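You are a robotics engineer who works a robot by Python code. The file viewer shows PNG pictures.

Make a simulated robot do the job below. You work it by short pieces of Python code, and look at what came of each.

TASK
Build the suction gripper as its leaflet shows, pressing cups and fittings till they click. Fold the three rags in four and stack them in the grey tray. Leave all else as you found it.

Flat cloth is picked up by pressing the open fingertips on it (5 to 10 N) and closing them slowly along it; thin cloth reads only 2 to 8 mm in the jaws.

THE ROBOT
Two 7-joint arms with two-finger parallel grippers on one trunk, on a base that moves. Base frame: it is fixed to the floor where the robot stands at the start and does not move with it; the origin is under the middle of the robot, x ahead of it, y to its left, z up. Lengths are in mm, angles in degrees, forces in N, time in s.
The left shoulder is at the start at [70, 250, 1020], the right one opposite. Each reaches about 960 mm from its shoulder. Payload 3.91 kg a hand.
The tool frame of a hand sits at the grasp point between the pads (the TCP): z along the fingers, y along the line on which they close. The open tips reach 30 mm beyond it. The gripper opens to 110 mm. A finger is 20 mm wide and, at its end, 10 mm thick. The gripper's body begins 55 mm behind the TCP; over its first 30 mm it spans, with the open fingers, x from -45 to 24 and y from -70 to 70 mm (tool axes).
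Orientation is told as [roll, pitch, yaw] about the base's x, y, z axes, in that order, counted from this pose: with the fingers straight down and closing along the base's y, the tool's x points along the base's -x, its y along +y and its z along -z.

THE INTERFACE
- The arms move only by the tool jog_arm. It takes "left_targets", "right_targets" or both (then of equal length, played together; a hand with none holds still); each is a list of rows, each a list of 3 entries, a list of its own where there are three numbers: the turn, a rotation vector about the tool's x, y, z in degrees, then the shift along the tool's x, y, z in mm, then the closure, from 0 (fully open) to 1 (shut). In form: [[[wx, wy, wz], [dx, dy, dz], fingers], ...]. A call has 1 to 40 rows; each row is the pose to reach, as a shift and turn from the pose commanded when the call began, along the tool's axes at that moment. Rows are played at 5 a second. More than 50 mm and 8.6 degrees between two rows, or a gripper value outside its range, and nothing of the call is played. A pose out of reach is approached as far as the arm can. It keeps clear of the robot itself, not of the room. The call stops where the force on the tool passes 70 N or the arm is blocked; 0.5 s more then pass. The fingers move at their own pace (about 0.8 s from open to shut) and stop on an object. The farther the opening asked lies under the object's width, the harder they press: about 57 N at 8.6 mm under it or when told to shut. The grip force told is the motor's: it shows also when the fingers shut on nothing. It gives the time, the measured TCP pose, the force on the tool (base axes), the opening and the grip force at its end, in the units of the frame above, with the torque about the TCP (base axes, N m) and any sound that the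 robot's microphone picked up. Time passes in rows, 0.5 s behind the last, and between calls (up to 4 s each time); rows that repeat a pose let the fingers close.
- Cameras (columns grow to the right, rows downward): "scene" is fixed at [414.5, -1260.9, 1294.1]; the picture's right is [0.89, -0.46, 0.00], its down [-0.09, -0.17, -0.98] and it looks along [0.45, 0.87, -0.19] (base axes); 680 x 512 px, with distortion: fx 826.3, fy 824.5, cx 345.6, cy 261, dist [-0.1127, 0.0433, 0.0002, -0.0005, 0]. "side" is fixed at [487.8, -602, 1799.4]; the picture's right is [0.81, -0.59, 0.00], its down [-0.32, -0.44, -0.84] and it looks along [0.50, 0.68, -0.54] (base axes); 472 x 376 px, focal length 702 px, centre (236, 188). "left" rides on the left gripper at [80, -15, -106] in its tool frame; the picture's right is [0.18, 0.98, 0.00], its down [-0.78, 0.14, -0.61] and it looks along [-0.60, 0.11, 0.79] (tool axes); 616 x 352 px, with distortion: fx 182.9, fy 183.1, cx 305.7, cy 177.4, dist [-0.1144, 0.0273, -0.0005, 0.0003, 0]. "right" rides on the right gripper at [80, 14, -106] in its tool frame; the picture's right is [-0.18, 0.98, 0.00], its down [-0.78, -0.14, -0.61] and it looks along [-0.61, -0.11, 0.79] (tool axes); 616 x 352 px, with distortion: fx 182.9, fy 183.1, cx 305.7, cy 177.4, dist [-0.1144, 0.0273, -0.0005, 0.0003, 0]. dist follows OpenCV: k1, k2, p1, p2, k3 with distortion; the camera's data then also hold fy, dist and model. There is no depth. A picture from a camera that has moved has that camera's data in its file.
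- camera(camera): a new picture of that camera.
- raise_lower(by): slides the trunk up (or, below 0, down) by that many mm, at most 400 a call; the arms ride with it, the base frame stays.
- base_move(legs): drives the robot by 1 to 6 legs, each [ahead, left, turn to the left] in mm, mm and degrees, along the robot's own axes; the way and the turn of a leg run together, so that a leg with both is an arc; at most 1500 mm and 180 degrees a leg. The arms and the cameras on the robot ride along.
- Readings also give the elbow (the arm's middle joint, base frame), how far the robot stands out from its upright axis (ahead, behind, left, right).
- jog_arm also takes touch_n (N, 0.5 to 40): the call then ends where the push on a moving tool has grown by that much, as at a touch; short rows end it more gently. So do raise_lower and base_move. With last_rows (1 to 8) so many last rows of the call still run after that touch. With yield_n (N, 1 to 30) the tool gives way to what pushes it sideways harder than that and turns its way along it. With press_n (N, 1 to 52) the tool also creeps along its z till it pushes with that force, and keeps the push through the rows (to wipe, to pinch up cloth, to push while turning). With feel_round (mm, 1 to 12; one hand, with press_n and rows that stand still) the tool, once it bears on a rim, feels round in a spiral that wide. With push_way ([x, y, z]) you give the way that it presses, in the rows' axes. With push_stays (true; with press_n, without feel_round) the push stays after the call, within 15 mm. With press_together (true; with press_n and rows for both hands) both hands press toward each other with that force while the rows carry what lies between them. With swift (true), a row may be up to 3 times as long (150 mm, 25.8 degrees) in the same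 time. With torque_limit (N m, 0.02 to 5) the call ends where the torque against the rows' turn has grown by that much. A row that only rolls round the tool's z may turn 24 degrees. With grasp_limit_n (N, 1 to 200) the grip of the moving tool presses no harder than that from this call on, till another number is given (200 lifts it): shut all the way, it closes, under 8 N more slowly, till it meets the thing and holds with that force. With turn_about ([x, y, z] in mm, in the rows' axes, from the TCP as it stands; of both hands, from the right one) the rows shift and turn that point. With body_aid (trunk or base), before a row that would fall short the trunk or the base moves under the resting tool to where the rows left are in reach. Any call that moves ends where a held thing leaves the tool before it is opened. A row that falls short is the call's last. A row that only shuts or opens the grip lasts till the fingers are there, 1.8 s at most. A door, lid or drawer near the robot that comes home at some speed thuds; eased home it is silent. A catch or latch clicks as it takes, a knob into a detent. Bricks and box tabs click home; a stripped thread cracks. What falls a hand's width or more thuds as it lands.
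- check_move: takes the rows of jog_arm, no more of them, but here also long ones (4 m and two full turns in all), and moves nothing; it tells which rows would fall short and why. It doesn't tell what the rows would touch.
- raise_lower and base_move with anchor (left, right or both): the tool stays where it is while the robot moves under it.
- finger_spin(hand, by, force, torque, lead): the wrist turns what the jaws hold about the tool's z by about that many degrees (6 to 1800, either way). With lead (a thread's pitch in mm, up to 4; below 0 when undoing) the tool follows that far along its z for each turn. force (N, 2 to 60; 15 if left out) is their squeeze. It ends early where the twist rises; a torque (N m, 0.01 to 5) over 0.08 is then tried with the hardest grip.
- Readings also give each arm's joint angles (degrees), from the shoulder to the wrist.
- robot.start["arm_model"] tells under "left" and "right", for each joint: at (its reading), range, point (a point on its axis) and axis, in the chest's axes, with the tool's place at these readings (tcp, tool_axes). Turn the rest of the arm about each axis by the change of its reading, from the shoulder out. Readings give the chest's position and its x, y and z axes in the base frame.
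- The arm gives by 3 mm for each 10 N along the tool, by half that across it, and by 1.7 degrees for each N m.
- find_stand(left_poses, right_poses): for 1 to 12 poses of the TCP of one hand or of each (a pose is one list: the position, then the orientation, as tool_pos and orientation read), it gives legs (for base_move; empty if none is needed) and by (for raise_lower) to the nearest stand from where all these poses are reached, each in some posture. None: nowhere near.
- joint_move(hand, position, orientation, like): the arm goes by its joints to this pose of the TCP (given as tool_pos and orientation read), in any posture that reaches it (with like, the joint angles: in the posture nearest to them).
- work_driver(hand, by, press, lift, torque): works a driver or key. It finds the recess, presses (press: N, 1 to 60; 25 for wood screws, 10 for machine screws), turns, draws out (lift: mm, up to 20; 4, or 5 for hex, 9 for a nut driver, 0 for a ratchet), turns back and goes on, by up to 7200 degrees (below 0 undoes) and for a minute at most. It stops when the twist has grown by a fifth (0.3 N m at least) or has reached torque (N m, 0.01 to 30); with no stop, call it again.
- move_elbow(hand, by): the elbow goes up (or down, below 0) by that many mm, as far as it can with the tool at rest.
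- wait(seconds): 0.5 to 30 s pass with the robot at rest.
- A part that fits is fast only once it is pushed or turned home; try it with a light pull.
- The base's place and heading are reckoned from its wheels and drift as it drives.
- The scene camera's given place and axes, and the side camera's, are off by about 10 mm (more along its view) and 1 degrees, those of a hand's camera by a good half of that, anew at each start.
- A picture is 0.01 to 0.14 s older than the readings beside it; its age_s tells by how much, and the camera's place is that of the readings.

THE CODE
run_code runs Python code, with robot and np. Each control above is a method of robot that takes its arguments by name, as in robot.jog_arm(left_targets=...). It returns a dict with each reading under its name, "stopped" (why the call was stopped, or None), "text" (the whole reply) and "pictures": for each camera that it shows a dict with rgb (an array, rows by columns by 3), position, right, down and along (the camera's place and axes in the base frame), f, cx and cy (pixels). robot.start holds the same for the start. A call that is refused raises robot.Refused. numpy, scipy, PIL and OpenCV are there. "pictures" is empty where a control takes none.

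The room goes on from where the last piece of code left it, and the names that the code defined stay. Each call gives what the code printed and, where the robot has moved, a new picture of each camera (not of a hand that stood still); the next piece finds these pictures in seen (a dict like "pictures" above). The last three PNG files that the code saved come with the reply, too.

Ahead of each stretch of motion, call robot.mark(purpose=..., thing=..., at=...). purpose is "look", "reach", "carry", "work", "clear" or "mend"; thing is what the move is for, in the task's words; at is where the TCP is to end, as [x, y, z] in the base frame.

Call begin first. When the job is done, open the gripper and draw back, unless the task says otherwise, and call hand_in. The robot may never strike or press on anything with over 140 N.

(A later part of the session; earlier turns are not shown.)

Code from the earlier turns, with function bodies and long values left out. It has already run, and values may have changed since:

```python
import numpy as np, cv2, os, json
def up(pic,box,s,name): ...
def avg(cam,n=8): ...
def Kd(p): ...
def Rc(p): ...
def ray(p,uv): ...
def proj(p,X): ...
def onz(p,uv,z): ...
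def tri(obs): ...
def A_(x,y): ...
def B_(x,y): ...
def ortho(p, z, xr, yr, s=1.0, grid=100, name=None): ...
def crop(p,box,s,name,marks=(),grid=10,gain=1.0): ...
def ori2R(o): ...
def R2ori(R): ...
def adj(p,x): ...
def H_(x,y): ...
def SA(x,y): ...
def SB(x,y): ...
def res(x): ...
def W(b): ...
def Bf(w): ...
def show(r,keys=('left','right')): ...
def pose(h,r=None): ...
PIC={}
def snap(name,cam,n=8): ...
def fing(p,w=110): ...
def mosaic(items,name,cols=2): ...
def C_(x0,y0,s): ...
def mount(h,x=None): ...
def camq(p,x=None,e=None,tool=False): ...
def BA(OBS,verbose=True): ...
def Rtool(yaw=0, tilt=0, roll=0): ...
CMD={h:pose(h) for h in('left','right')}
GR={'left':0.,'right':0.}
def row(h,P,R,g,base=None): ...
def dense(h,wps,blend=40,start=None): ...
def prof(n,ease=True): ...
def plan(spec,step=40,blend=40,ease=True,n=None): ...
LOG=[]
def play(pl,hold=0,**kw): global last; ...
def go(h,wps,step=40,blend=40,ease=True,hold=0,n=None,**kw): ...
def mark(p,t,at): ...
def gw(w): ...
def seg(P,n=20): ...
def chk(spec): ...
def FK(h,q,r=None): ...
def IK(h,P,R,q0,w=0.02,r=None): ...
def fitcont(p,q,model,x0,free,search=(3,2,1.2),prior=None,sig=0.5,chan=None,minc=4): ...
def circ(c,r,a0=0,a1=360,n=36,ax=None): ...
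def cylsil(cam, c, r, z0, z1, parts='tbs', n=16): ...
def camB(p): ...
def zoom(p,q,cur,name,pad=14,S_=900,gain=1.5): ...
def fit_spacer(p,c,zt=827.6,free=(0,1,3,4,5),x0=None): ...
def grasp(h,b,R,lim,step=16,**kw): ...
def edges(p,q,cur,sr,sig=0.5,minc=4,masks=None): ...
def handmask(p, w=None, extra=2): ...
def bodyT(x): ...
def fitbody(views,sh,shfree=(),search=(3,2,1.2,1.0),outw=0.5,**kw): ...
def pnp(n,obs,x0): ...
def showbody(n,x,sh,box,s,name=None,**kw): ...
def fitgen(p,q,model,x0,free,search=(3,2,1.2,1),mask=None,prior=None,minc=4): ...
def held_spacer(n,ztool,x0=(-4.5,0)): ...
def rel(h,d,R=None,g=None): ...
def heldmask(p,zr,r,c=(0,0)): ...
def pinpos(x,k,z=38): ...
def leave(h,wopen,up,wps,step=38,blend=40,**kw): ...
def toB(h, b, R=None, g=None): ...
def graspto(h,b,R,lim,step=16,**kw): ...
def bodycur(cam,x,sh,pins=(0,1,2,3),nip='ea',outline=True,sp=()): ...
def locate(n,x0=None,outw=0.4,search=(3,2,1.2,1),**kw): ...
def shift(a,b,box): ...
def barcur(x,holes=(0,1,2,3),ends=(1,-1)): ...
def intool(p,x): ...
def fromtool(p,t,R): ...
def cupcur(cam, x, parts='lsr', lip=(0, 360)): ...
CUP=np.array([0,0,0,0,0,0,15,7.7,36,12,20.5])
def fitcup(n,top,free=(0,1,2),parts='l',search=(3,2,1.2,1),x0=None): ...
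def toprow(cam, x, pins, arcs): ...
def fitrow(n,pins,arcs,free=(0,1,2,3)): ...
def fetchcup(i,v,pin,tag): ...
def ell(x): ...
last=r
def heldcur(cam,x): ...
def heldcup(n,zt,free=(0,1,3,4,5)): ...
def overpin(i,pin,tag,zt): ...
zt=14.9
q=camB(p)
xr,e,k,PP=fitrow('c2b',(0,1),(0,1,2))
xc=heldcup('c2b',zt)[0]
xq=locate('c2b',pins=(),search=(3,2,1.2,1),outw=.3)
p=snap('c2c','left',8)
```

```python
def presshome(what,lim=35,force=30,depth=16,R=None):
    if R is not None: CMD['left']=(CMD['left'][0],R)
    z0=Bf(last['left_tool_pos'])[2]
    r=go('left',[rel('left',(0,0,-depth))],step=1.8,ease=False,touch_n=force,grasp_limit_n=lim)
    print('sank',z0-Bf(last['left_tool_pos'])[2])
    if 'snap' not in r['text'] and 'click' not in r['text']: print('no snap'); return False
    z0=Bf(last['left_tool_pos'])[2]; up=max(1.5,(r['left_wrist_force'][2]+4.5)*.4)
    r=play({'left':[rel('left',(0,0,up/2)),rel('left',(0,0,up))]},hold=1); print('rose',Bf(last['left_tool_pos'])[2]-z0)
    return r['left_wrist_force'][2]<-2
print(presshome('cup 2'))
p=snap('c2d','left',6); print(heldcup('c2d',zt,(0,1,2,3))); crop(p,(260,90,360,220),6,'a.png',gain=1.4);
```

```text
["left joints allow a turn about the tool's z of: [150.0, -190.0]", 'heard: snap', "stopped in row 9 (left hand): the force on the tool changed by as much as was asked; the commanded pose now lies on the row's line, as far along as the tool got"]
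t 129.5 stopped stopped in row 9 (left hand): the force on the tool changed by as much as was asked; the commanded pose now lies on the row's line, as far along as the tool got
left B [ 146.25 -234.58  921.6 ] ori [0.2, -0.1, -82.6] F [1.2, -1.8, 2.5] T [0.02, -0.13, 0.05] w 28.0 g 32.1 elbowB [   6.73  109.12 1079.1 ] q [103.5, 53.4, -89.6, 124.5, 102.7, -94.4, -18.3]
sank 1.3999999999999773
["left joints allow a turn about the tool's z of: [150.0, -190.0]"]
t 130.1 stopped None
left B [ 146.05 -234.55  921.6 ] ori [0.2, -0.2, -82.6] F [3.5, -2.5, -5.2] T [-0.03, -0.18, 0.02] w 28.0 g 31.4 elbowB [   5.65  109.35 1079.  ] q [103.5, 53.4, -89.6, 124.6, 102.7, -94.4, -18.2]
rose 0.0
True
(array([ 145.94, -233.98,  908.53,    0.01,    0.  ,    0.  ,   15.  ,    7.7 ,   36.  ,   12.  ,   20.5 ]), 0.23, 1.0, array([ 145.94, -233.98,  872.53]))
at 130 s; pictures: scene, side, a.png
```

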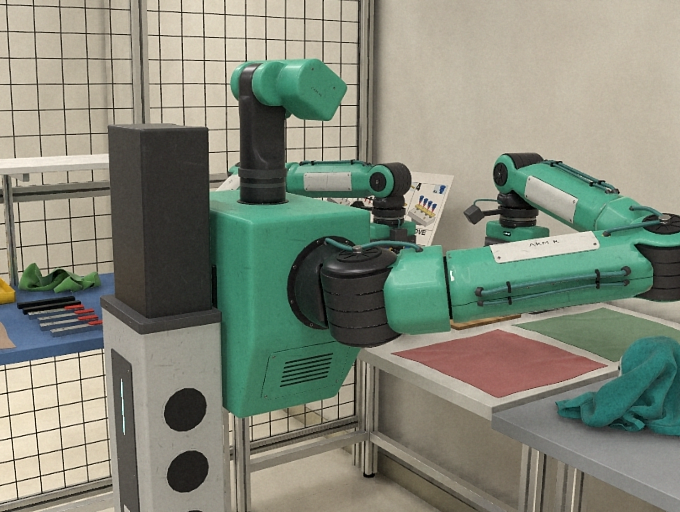

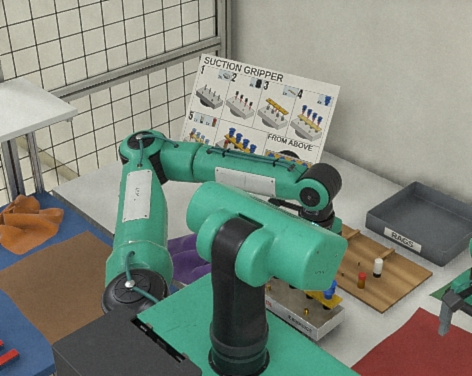

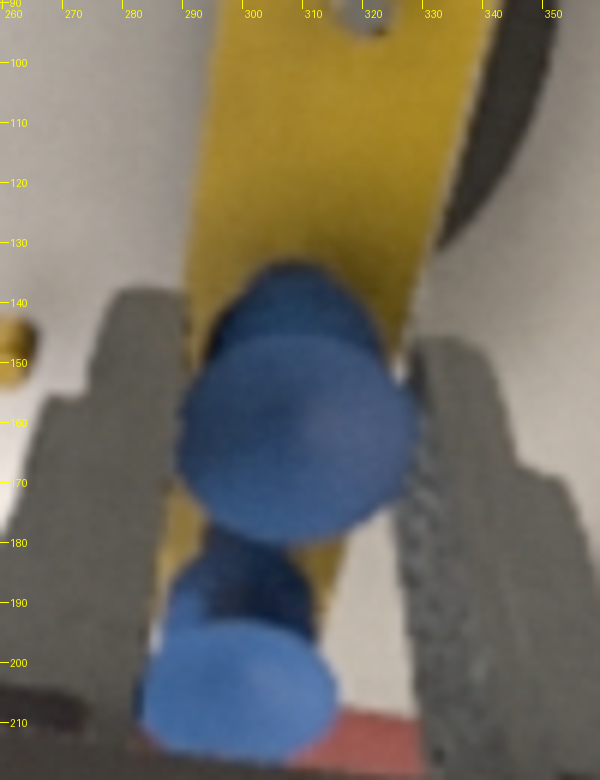

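```python
def fetchcup(i,v,pin,tag):
    mark('reach','cup %d'%i,W([338.3,v,863]))
    r=leave('left',44,36,[(W([330,v-2,945]),Rtool(-90)),(W([338.6,v,903]),Rtool(-90))],blend=[14,25],step=38)
    snap(tag+'a','left',10); x,e,k=fitcup(tag+'a',[338.3,v,847.8],free=(0,1)); print('cup',x[:3],e,k)
    if e>.35 or k<.7 or np.hypot(x[0]-339,x[1]-v)>5: print('not as expected'); return
    r=graspto('left',[x[0],x[1],862.7],Rtool(-90),11)
    if not 20<r['left_width']<30.5: print('grip odd'); return
    zt=Bf(last['left_tool_pos'])[2]-847.8
    overpin(i,pin,tag+'b',zt); return zt
zt=fetchcup(3,-112.3,(145.3,-189.8),'c3')
if zt:
    p=PIC['c3b'];q=camB(p)
    xr,e,k,PP=fitrow('c3b',(0,),(0,1)); print(xr,e,k,PP[1]); xc=heldcup('c3b',zt)[0]
    XB=np.array([125.9,-212.8,843,1.0,0,0])
    xq=locate('c3b',pins=(),search=(3,2,1.2,1),outw=.3); print(xq,pinpos(xq,1))
    crop(p,(240,0,370,200),6.5,'a.png',[proj(q,c) for c in toprow(q['position'],xr,(0,),(0,1))+heldcur(q['position'],xc)],gain=1.3)
```

```text
["left joints allow a turn about the tool's z of: [110.0, -220.0]"]
t 134.0 stopped None
left B [ 338.26 -112.58  900.6 ] ori [-0.4, 0.1, -83.2] F [0.1, -0.2, 0.3] T [0.02, 0.01, 0.0] w 44.2 g 0.0 elbowB [  28.7    93.14 1060.  ] q [98.7, 49.8, -92.1, 86.9, 95.4, -95.1, -53.3]
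cup [ 337.79 -112.06  847.8 ] 0.24 0.9
["left joints allow a turn about the tool's z of: [110.0, -220.0]"]
t 137.0 stopped None
left B [ 337.61 -112.1   862.7 ] ori [-0.3, 0.2, -83.2] F [0.4, 0.4, 1.2] T [-0.06, 0.06, 0.01] w 23.0 g 7.4 elbowB [  28.16   95.22 1043.1 ] q [95.3, 50.3, -92.4, 87.8, 93.2, -92.0, -53.1]
["left joints allow a turn about the tool's z of: [150.0, -200.0]"]
t 140.5 stopped None
left B [ 144.92 -190.87  950.4 ] ori [-0.5, -0.1, -83.1] F [0.1, -0.1, 0.1] T [0.02, 0.03, 0.0] w 28.3 g 13.3 elbowB [ -27.61  132.51 1084.  ] q [106.5, 59.0, -88.6, 123.2, 106.1, -98.3, -25.0]
[ 145.2  -191.23  935.5     0.02    0.      0.  ] 0.33 0.97 [ 145.2  -191.23  899.5 ]
[ 144.66 -191.34  935.5     0.02    0.22   -1.9 ] 0.19 0.99 [ 145.85 -191.2   899.52]
[ 144.74 -191.78  934.94    0.01    0.53   -1.91] 0.19 0.99 [ 145.93 -191.45  898.97]
[ 145.44 -211.84  870.35    1.2     0.      0.     11.5     3.4 ] 0.31 0.57 [ 144.97 -189.35  881.85]
[ 126.8  -212.21  847.88    1.01    0.      0.  ] [ 145.6  -189.37  885.88]
at 141 s; pictures: scene, left, side, a.png
```

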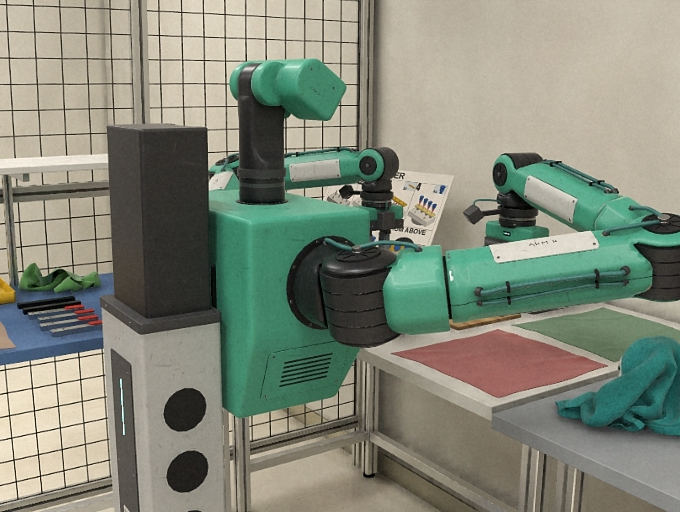

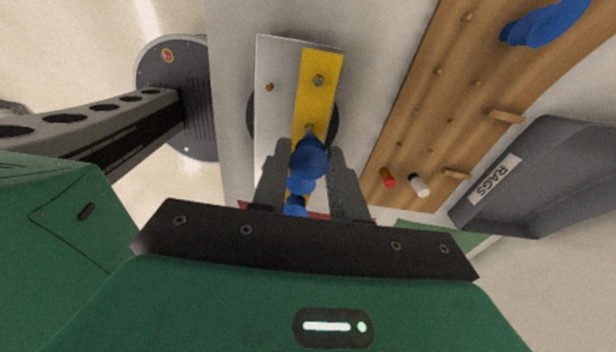

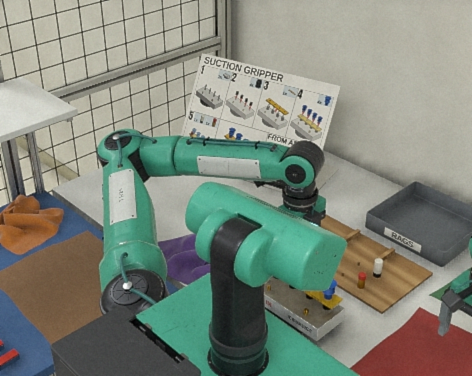

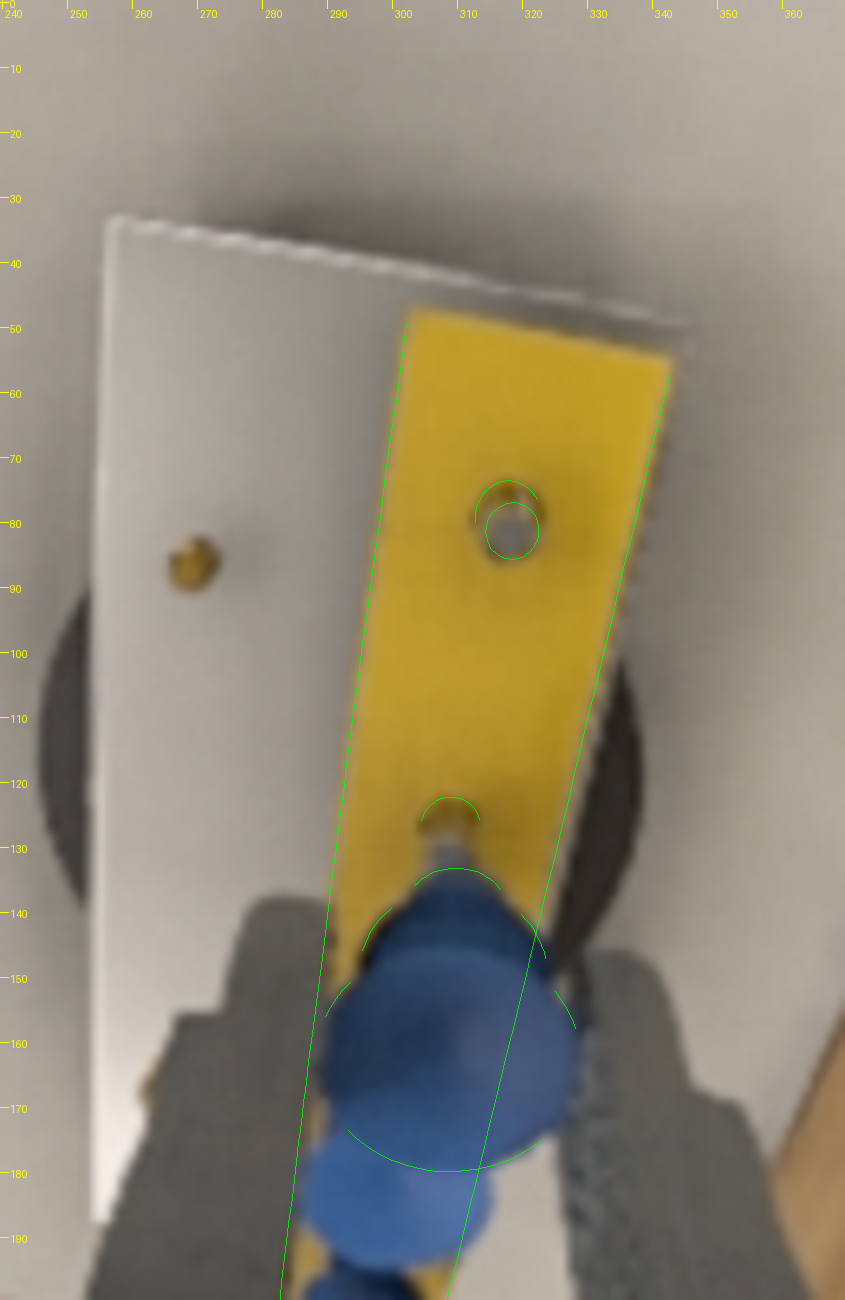

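```python
def seatcup(i,d,tag,zt,zin=923.5):
    mark('work','cup %d'%i,CMD['left'][0]+[0,0,-29])
    dz=zin-1-Bf(last['left_tool_pos'])[2]
    r=go('left',[rel('left',(*d,-4)),rel('left',(*d,dz))],step=3,ease=False,touch_n=14,blend=0)
    p=snap(tag+'c','left',6); x,e,k,b=heldcup(tag+'c',zt); print(x[:6],e,k,b)
    if Bf(last['left_tool_pos'])[2]>926.5 or np.abs(x[4:6]).max()>3.5: print('not on'); crop(p,(260,90,360,220),6,'a.png',gain=1.4); return False
    ok=presshome('cup'); p=snap(tag+'d','left',4); crop(p,(260,90,360,220),6,'a.png',gain=1.4); return ok
print(seatcup(3,(-0.95,1.3),'c3',zt))
```

```text
["left joints allow a turn about the tool's z of: [140.0, -200.0]"]
t 142.8 stopped None
left B [ 143.66 -188.89  923.4 ] ori [-0.5, -0.2, -83.1] F [1.6, -0.1, 3.9] T [-0.04, 0.07, 0.01] w 28.6 g 13.6 elbowB [ -30.1   135.94 1070.9 ] q [103.7, 60.0, -89.6, 124.7, 103.0, -96.2, -25.0]
[ 143.58 -190.04  908.5    -0.02    0.76   -1.76] 0.25 1.0 [ 144.68 -189.56  872.52]
["left joints allow a turn about the tool's z of: [140.0, -200.0]", 'heard: snap', "stopped in row 9 (left hand): the force on the tool changed by as much as was asked; the commanded pose now lies on the row's line, as far along as the tool got"]
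t 145.3 stopped stopped in row 9 (left hand): the force on the tool changed by as much as was asked; the commanded pose now lies on the row's line, as far along as the tool got
left B [ 144.86 -189.75  921.8 ] ori [-0.8, 0.0, -83.0] F [2.1, -2.2, 2.5] T [0.0, 0.11, -0.01] w 28.0 g 31.1 elbowB [ -28.3   135.82 1069.  ] q [103.1, 59.8, -89.2, 124.4, 102.9, -96.5, -25.0]
sank 1.6000000000000227
["left joints allow a turn about the tool's z of: [140.0, -200.0]"]
t 145.9 stopped None
left B [ 144.86 -189.75  921.8 ] ori [-0.8, 0.0, -83.0] F [1.9, -1.4, -5.7] T [0.0, 0.08, -0.01] w 28.0 g 31.9 elbowB [ -28.23  135.61 1070.1 ] q [103.2, 59.8, -89.2, 124.5, 102.9, -96.5, -24.9]
rose 0.0
True
at 146 s; pictures: scene, left, side, a.png
```

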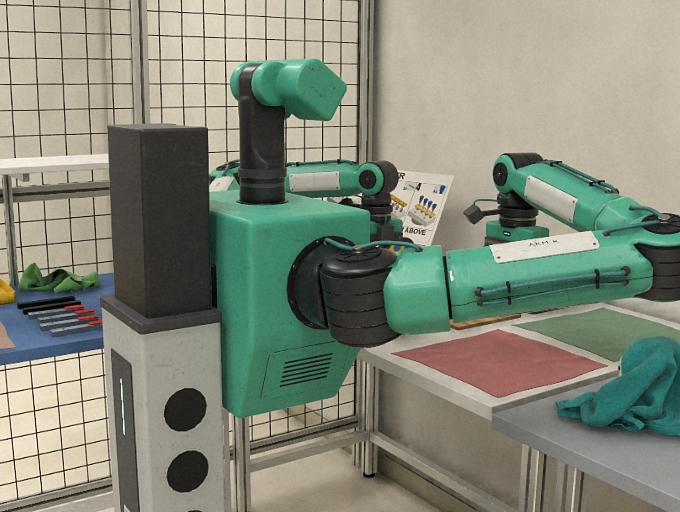

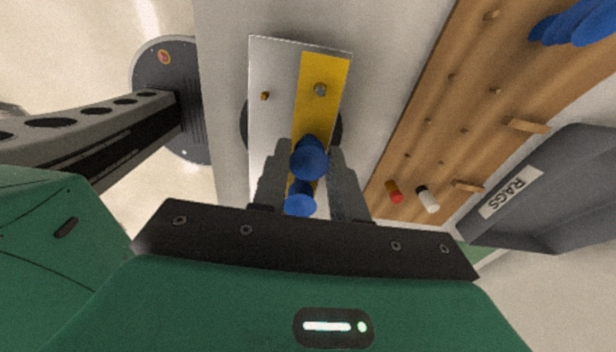

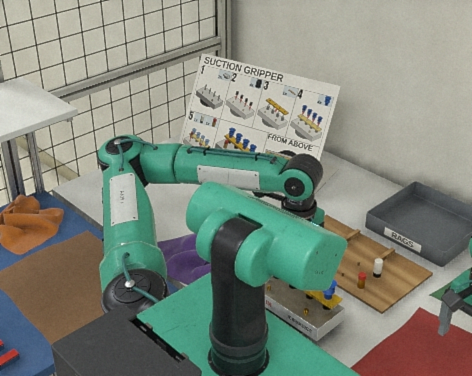

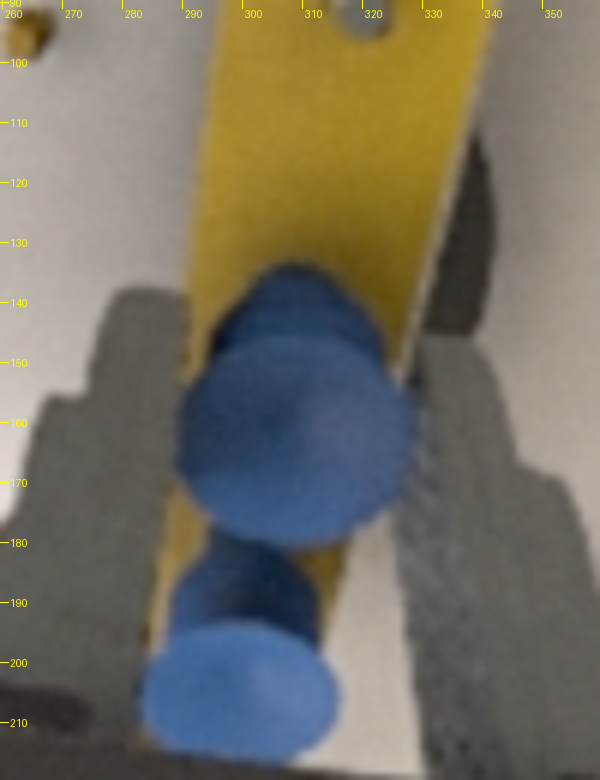

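```python
def play(pl,hold=0,quiet=False,**kw):
    global last
    pl={h:list(v)+[v[-1]]*hold for h,v in pl.items()}
    n=len(next(iter(pl.values())))
    for k in range(0,n,40):
        args={h+'_targets':[row(h,*p) for p in v[k:k+40]] for h,v in pl.items()}
        r=robot.jog_arm(**args,**kw); last=r; LOG.append(r['text'])
        for h,v in pl.items():
            vv=v[k:k+40]; e=vv[-1]; GR[h]=e[2]
            if r['stopped']:
                P=pose(h)[0]; j=int(np.argmin([np.linalg.norm(w[0]-P) for w in vv])); CMD[h]=(P,vv[j][1].copy()); GR[h]=vv[j][2]
            elif 'press_n' in kw or 'yield_n' in kw: CMD[h]=(pose(h)[0],e[1].copy())
            else: CMD[h]=(e[0].copy(),e[1].copy())
        if r['stopped']: break
    ex=[l for l in r['text'].split('\n') if not l.startswith(('left_','right_','time','trunk tr','robot x','stands','chest','left joints','right joints'))]
    if ex: print(ex)
    if not quiet: show(r,tuple(pl))
    return r
def sync(*hs):
    for h in hs: CMD[h]=pose(h)
mark('reach','cup 4',W([338.3,-62,863]))
r=leave('left',44,36,[(W([330,-64,945]),Rtool(-90)),(W([338.6,-62,904]),Rtool(-90))],blend=[14,25],step=38); sync('left')
snap('c4a','left',10); x,e,k=fitcup('c4a',[338.3,-62,847.8],free=(0,1)); print('cup',x[:3],e,k)
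zt=None
if e<.35 and k>.7 and np.hypot(x[0]-339,x[1]+62)<5:
    r=graspto('left',[x[0],x[1],862.7],Rtool(-90),11)
    if 20<r['left_width']<30.5:
        zt=Bf(last['left_tool_pos'])[2]-847.8; overpin(4,(144.2,-144.6),'c4b',zt)
        p=PIC['c4b'];q=camB(p); xc=heldcup('c4b',zt)[0]
        def endcur(cam,x):
            R,t=bodyT(x); return toprow(cam,x,(),(0,))+[np.linspace([-15,90.1,0],[15,90.1,0],20)@R.T+t]
        xr,e,k=fitgen(p,q,lambda x:endcur(q['position'],x),[145.4,-211.9,869.5,1.2,0,0,11.5,3.4],(0,1),mask=handmask(p)|p['held']); R_,t_=bodyT(xr); print(xr,e,k,np.array([0,67.5,11.5])@R_.T+t_)
        xq=locate('c4b',pins=(),nip='a',search=(3,2,1.2,1),outw=.3); print(xq,pinpos(xq,0))
        crop(p,(240,60,370,200),8,'a.png',[proj(q,c) for c in endcur(q['position'],xr)+heldcur(q['position'],xc)],gain=1.3)
```

```text
t 149.7 stopped None
left B [337.03 -60.82 904.6 ] ori [0.4, -0.2, -83.0] F [0.0, -0.1, 0.1] T [0.01, 0.0, 0.0] w 44.2 g 0.1 elbowB [   6.03  112.33 1056.9 ] q [98.9, 54.1, -91.6, 85.2, 94.6, -95.5, -59.1]
cup [337.59 -62.61 847.8 ] 0.23 0.9
t 152.9 stopped None
left B [338.61 -62.73 863.1 ] ori [0.0, 0.1, -82.5] F [0.8, -0.3, 0.7] T [0.01, 0.01, -0.01] w 23.0 g 6.8 elbowB [   9.18  111.73 1040.  ] q [95.1, 54.0, -92.0, 85.7, 92.6, -92.3, -58.3]
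t 155.8 stopped None
left B [ 145.05 -145.12  950.4 ] ori [-0.1, 0.2, -82.5] F [0.1, 0.2, -0.1] T [-0.02, 0.01, 0.01] w 24.9 g 19.0 elbowB [ -62.3   153.92 1071.1 ] q [105.5, 65.1, -87.3, 122.8, 104.5, -100.6, -30.7]
[ 144.62 -145.79  935.1     0.07    0.      0.  ] 0.29 0.87 [ 144.62 -145.79  899.1 ]
[ 145.07 -146.08  935.1     0.09    1.12    1.6 ] 0.23 0.94 [ 144.06 -145.38  899.12]
[ 145.2  -146.45  934.56    0.08    1.32    1.71] 0.22 0.93 [ 144.13 -145.63  898.59]
[ 145.11 -212.43  869.5     1.2     0.      0.     11.5     3.4 ] 0.36 0.45 [ 143.7  -144.94  881.  ]
[ 126.41 -211.24  848.65    1.01    0.      0.  ] [ 144.42 -143.41  886.65]
at 156 s; pictures: scene, left, side, a.png
```

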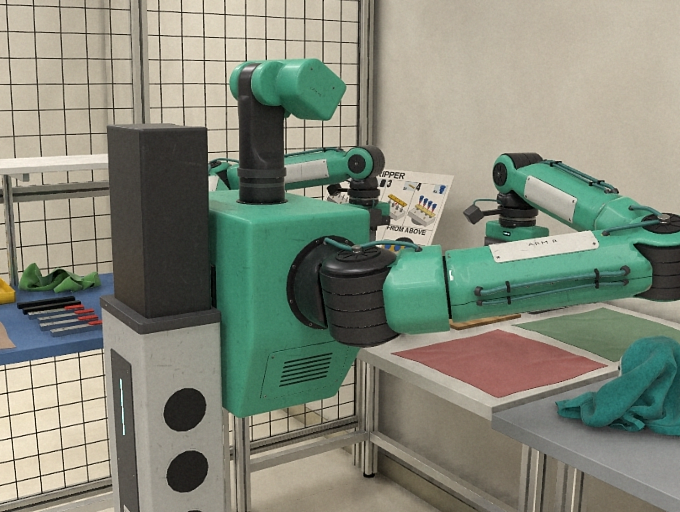

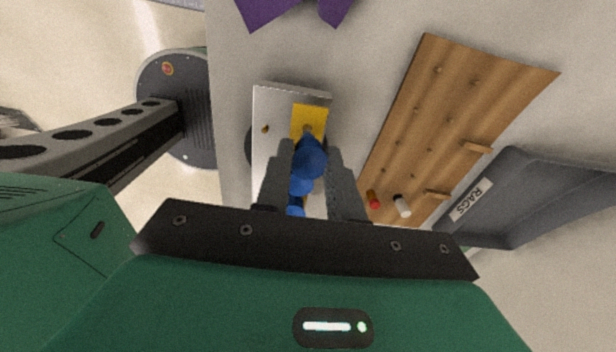

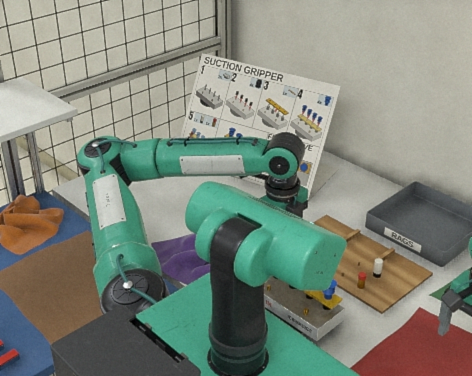

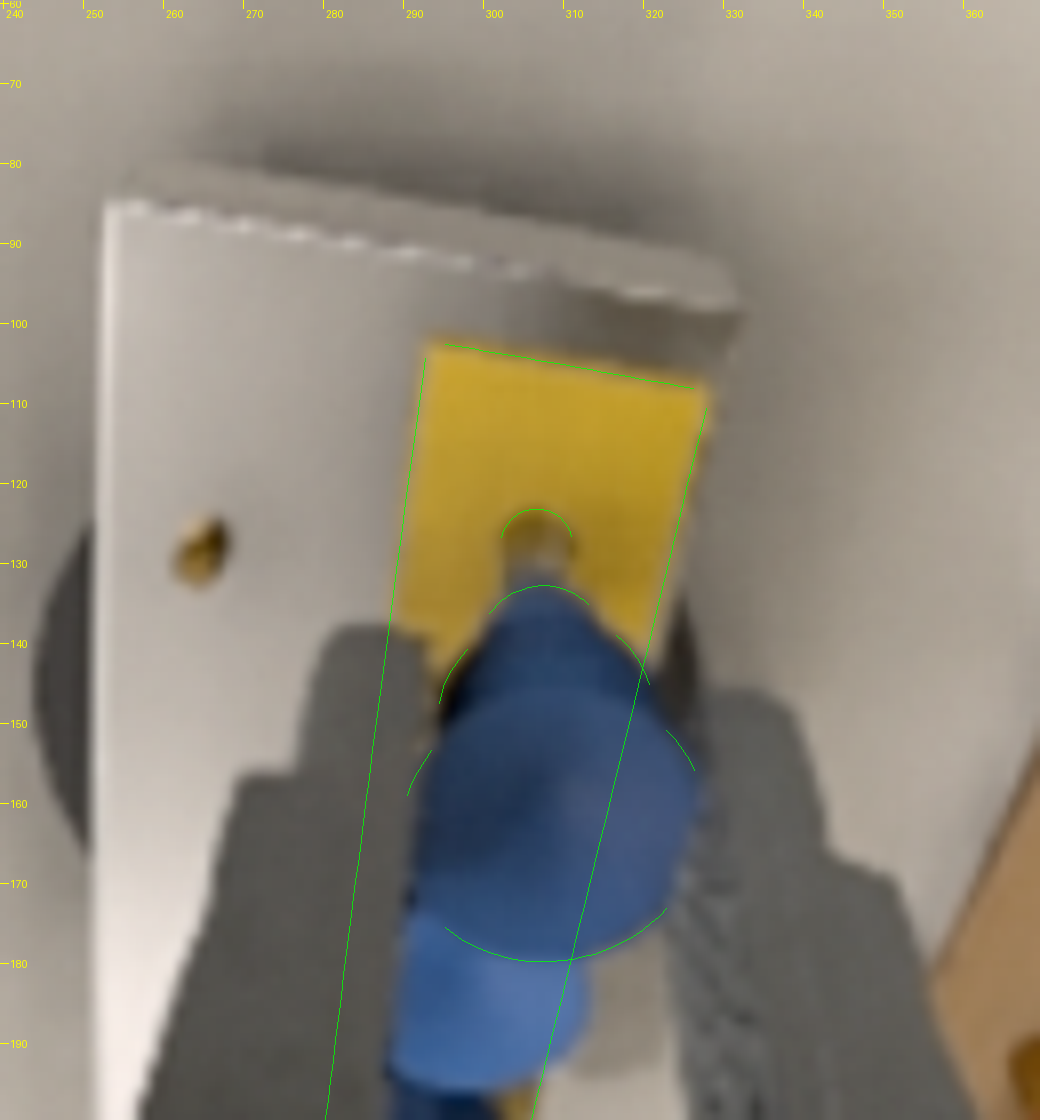

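```python
print(seatcup(4,(-0.4,0.4),'c4',zt))
```

```text
t 158.1 stopped None
left B [ 144.51 -145.46  923.6 ] ori [0.0, 0.2, -82.5] F [-1.3, 0.4, 1.6] T [0.03, 0.11, 0.02] w 28.6 g 12.8 elbowB [ -63.85  156.03 1060.2 ] q [102.7, 65.8, -88.3, 124.1, 101.5, -98.1, -30.7]
[ 144.34 -146.76  908.3    -0.      2.7     1.12] 0.21 0.99 [ 143.64 -145.07  872.35]
['heard: snap', "stopped in row 9 (left hand): the force on the tool changed by as much as was asked; the commanded pose now lies on the row's line, as far along as the tool got"]
t 160.4 stopped stopped in row 9 (left hand): the force on the tool changed by as much as was asked; the commanded pose now lies on the row's line, as far along as the tool got
left B [ 145.37 -145.06  922.2 ] ori [0.4, 0.2, -82.6] F [-0.5, 0.5, 2.6] T [-0.01, -0.08, -0.03] w 28.0 g 31.1 elbowB [ -64.99  157.39 1058.1 ] q [102.1, 66.0, -87.9, 124.3, 101.0, -98.0, -30.8]
sank 1.3999999999999773
t 161.3 stopped None
left B [ 145.09 -144.83  922.2 ] ori [0.5, 0.2, -82.5] F [-0.4, 1.1, -5.1] T [0.03, -0.23, -0.04] w 28.0 g 31.1 elbowB [ -64.78  157.46 1059.  ] q [102.1, 66.0, -87.8, 124.5, 100.9, -98.0, -30.6]
rose 0.0
True
at 161 s; pictures: scene, left, side, a.png
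```

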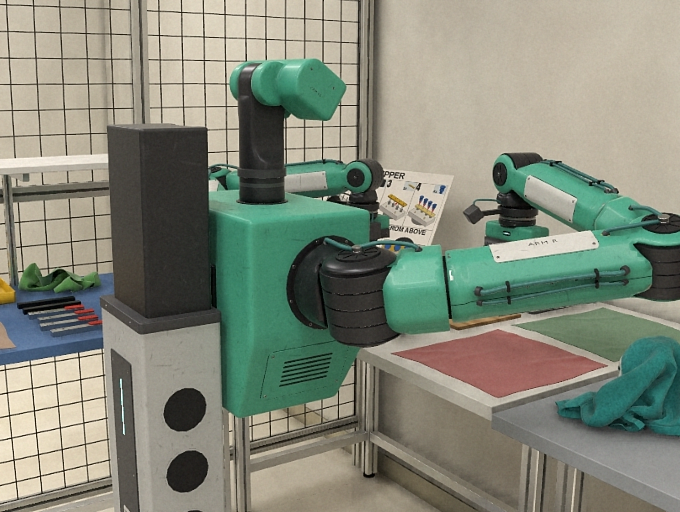

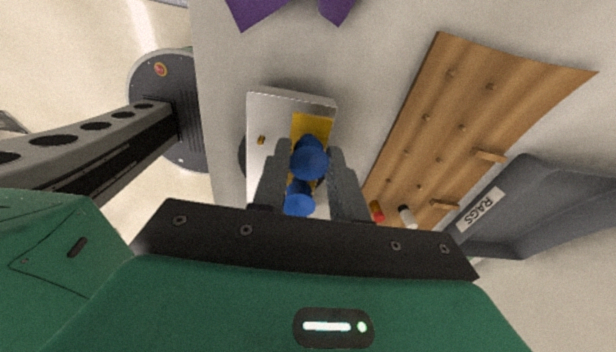

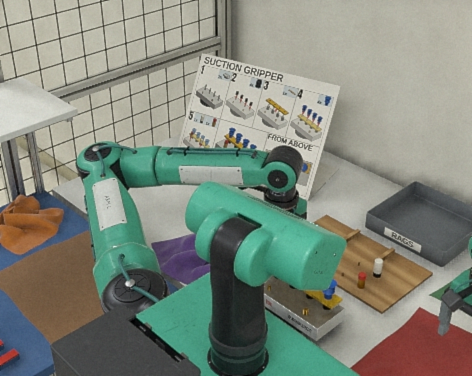

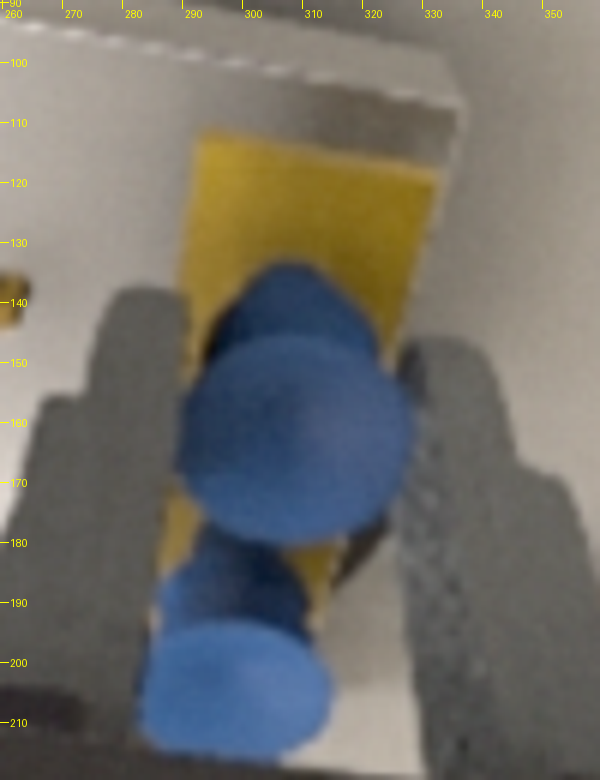

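```python
def cylcur(cam,x,parts='tbsc'):
    # x: top centre (3), -, tilt x, tilt y, R top, R bottom, height
    R,t=bodyT(np.r_[x[:3],0,x[4:6]]); c=(cam-t)@R; a=np.degrees(np.arctan2(-c[1],-c[0])); out=[]
    if 't' in parts: out.append(circ([0,0,-.4],x[6],a-90,a+90,24))
    if 'f' in parts: out.append(circ([0,0,-.4],x[6],a-55,a+55,20))
    if 'b' in parts: out.append(circ([0,0,-x[8]],x[7],a+105,a+255,24))
    if 'B' in parts: out.append(circ([0,0,-x[8]],x[7],a+115,a+245,24))
    if 's' in parts: out+=cylsil(c,(0,0),x[6],-x[9],-2,'s',10)
    if 'S' in parts: out+=cylsil(c,(0,0),x[7],-x[8],-x[8]+x[10],'s',8)
    return [o@R.T+t for o in out]
mark('reach','white fitting (silencer)',W([339.5,-262,864]))
r=leave('left',44,36,[(W([325,-255,952]),Rtool(-12),gw(34)),(W([339.5,-262,910]),Rtool(0))],blend=[14,25],step=42); sync('left')
p=snap('f1a','left',12);q=camB(p)
xw,e,k=fitgen(p,q,lambda x:cylcur(q['position'],x,'tbs'),[339.5,-262,853,0,0,0,9.5,9,42,30,6],(0,1,6,7,8),mask=handmask(p)); print(xw,e,k)
xr_,e,k=fitgen(p,q,lambda x:cylcur(q['position'],x,'tb'),[285,-262,844,0,0,0,8.8,8,33,8,18],(0,1,6,7),mask=handmask(p)); print(xr_,e,k)
crop(p,(250,40,380,180),8,'a.png',[proj(q,c) for c in cylcur(q['position'],xw,'tbs')+cylcur(q['position'],xr_,'tb')],gain=1.3);
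```

```text
t 167.2 stopped None
left B [ 338.56 -260.99  909.  ] ori [0.5, 0.0, 7.4] F [-0.1, 0.0, 0.2] T [0.0, 0.0, 0.01] w 35.0 g 0.1 elbowB [  89.69   15.78 1084.9 ] q [101.3, 35.4, -94.8, 87.7, 98.6, -92.4, 52.1]
[ 339.48 -261.08  853.      0.      0.      0.      8.5     8.84   40.2    30.      6.  ] 0.19 0.93
[ 284.45 -260.    844.      0.      0.      0.      8.35    5.87   33.      8.     18.  ] 0.33 0.83
at 167 s; pictures: scene, left, side, a.png
```

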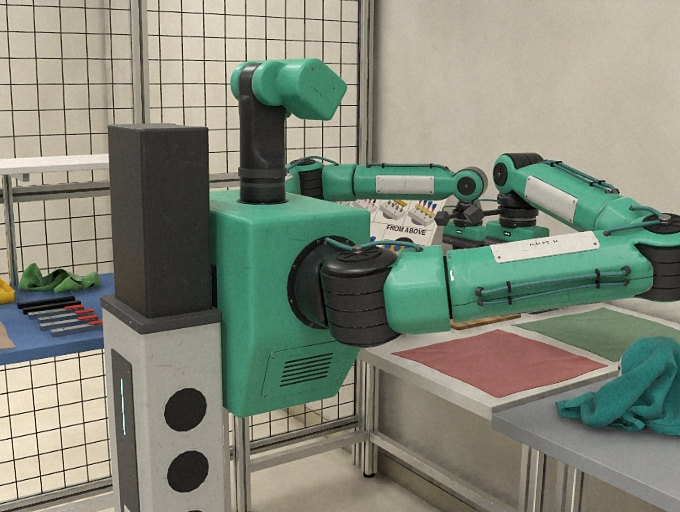

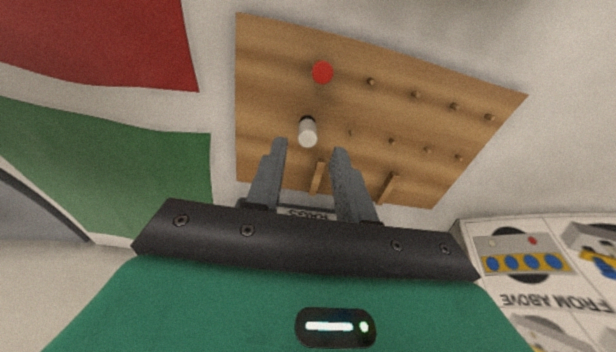

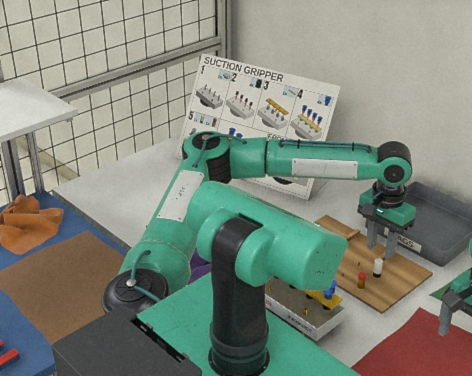

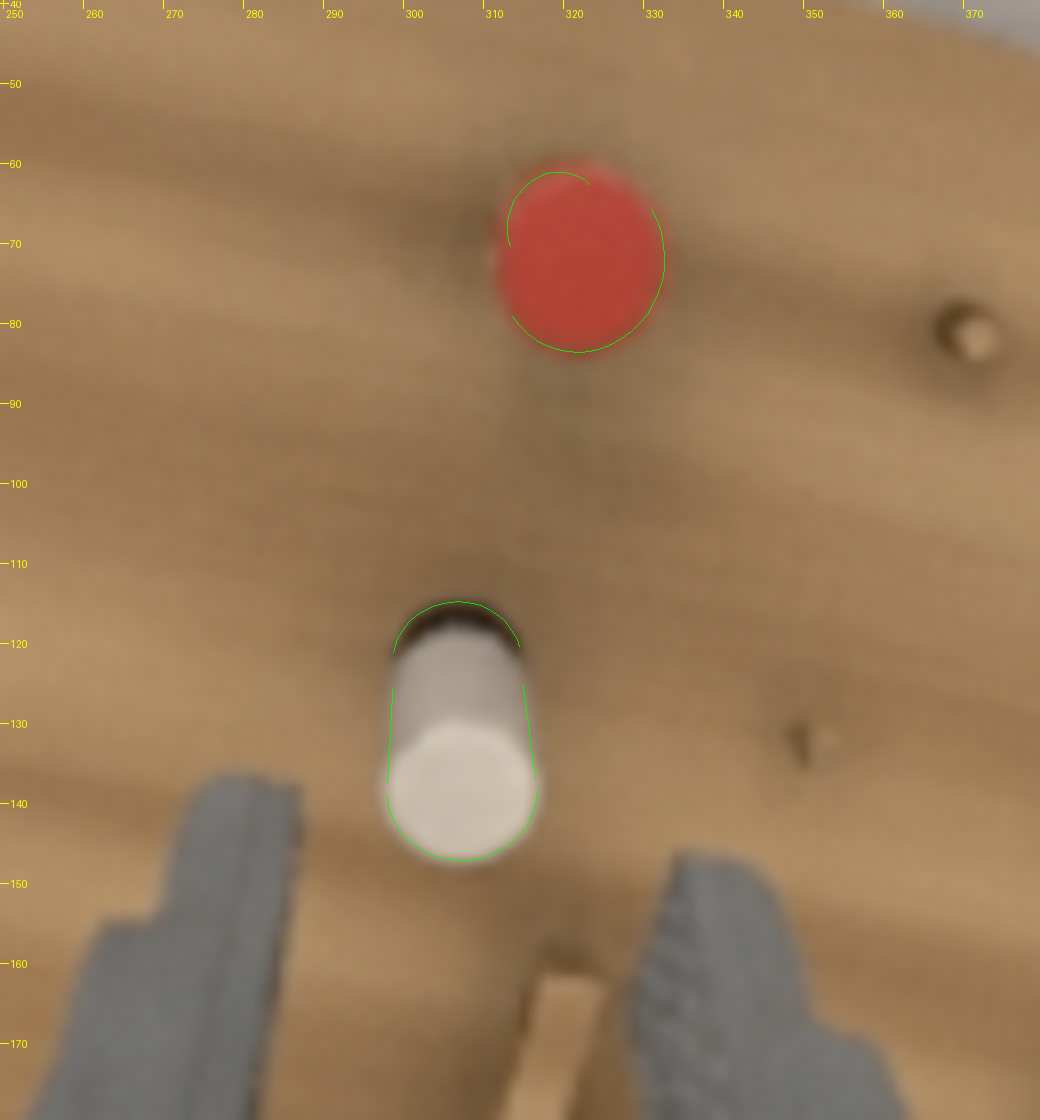

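```python
for n in ('l33','l36','c2b','c3d','l29','l25'):
    p=PIC[n];q=camB(p)
    a=fitgen(p,q,lambda x:cylcur(q['position'],x,'tbsS'),[339.3,-261.5,853,0,0,0,9,9,42,28,6],(0,1,6,7,8),mask=handmask(p))
    b=fitgen(p,q,lambda x:cylcur(q['position'],x,'tbsS'),[284.3,-261,844,0,0,0,8.8,8,33,8,14],(0,1,6,7,8),mask=handmask(p))
    print(n,a[0][[0,1,6,7,8]],a[1:],b[0][[0,1,6,7,8]],b[1:])
crop(PIC['l36'],(405,110,490,165),14,'a.png',gain=1.3);
```

```text
l33 [ 337.77 -262.39    8.87    8.49   40.84] (0.26, 0.96) [ 283.2  -261.53    8.25    7.65   33.21] (0.23, 1.0)
l36 [ 337.43 -262.24    8.82    8.54   41.32] (0.25, 0.99) [ 283.19 -261.43    8.15    7.75   33.78] (0.17, 1.0)
c2b [ 336.09 -262.13    8.96    8.9    40.17] (0.28, 1.0) [ 281.78 -261.66    8.06    7.39   33.78] (0.13, 1.0)
c3d [ 335.38 -262.43    8.73    8.57   41.21] (0.19, 0.96) [ 281.01 -262.03    8.26    7.55   33.3 ] (0.12, 1.0)
l29 [ 336.23 -262.35    8.91    8.46   41.03] (0.31, 0.98) [ 282.14 -262.09    8.12    7.68   33.69] (0.17, 0.96)
l25 [ 336.56 -262.43    8.81    8.62   41.04] (0.25, 1.0) [ 282.29 -261.9     8.18    7.38   34.  ] (0.18, 1.0)
at 167 s; pictures: a.png
```

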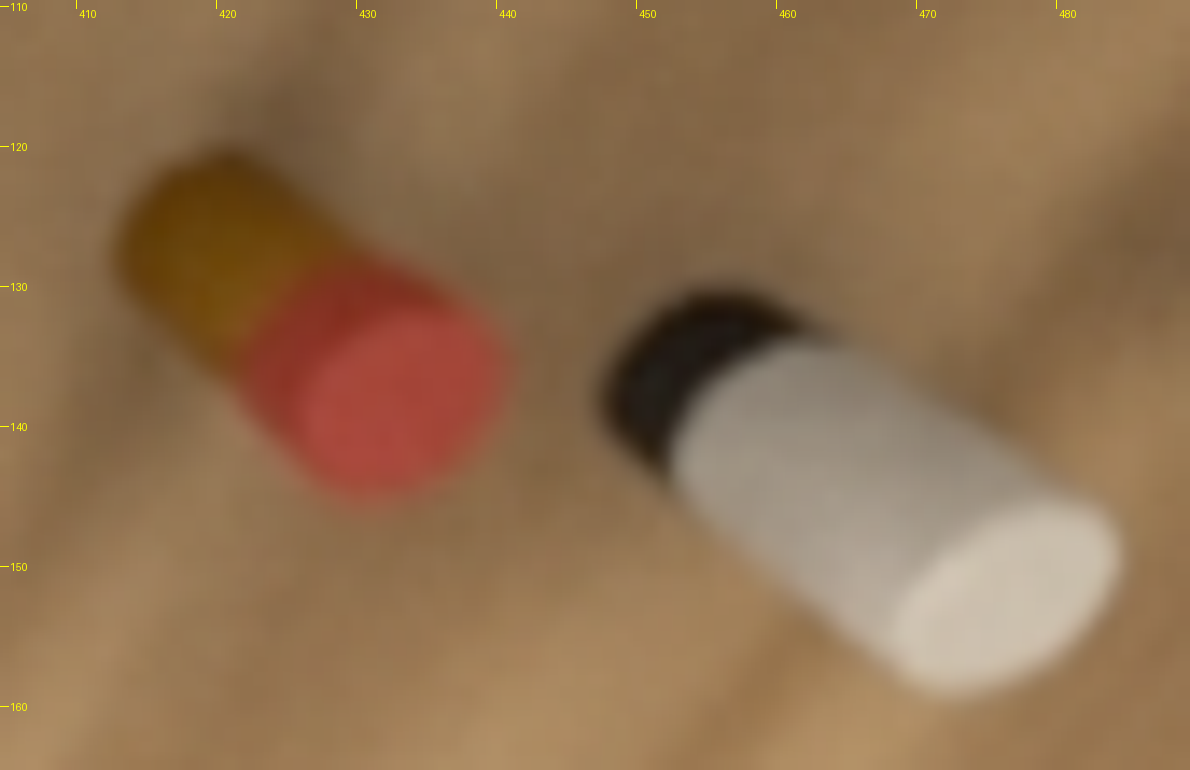

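```python
r=graspto('left',[339.4,-261.1,863],Rtool(0),22)
zt=Bf(last['left_tool_pos'])[2]-853
def heldcyl(n,zt,dims,free=(0,1,4,5),parts='fB'):
    p=PIC[n];q=camB(p); x=np.r_[Bf(p['tp']+p['tR']@np.array([0,0,zt])),0,0,0,dims]
    x,e,k=fitgen(p,q,lambda x:cylcur(q['position'],x,parts),x,free,search=(3,2,1.2,1))
    R,t=bodyT(np.r_[x[:3],0,x[4:6]]); return x,e,k,t+R@np.array([0,0,-x[8]])
WH=[8.6,8.6,41.2,28,6]; RD=[8.2,7.6,33.6,8,14]
p=snap('f1g','left',8); print(zt,heldcyl('f1g',zt,WH))
if 15.5<r['left_width']<19:
    mark('carry','white fitting (silencer)',W([100.8,-263,896]))
    r=go('left',[rel('left',(0,0,118)),(W([100.8,-263,982]),Rtool(0)),(W([100.8,-263,927]),Rtool(0))],step=36,blend=[60,22])
    p=snap('f1b','left',16); p['held']=heldmask(p,(10,52),9);q=camB(p)
    for fr in ((0,1),(0,1,4,5)): xc,e,k,b=heldcyl('f1b',zt,WH,fr); print(xc[:6],e,k,b)
    crop(p,(270,70,480,200),7,'a.png',[proj(q,c) for c in cylcur(q['position'],xc,'fB')],gain=1.3)
```

```text
t 170.2 stopped None
left B [ 339.87 -261.76  863.6 ] ori [-0.2, 0.1, 7.0] F [0.1, 0.3, 0.2] T [-0.04, 0.02, 0.02] w 16.5 g 20.9 elbowB [  92.05   18.51 1061.1 ] q [97.2, 35.8, -95.3, 88.3, 95.9, -88.9, 51.9]
10.600000000000023 (array([ 340.58, -261.77,  853.  ,    0.  ,    0.06,    0.2 ,    8.6 ,    8.6 ,   41.2 ,   28.  ,    6.  ]), 0.14, 0.95, array([ 340.44, -261.72,  811.8 ]))
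t 173.2 stopped None
left B [ 100.89 -262.52  926.7 ] ori [-0.1, 0.1, 7.1] F [0.5, 0.1, 0.1] T [-0.01, 0.08, 0.0] w 16.5 g 20.6 elbowB [  14.38   97.87 1098.  ] q [107.1, 50.9, -90.9, 130.9, 106.2, -92.2, 79.9]
[ 101.45 -262.38  916.1     0.      0.      0.  ] 0.27 0.98 [ 101.45 -262.38  874.9 ]
[ 101.72 -261.92  916.1     0.     -0.67    0.52] 0.31 1.0 [ 101.34 -262.4   874.9 ]
at 173 s; pictures: scene, left, side, a.png
```

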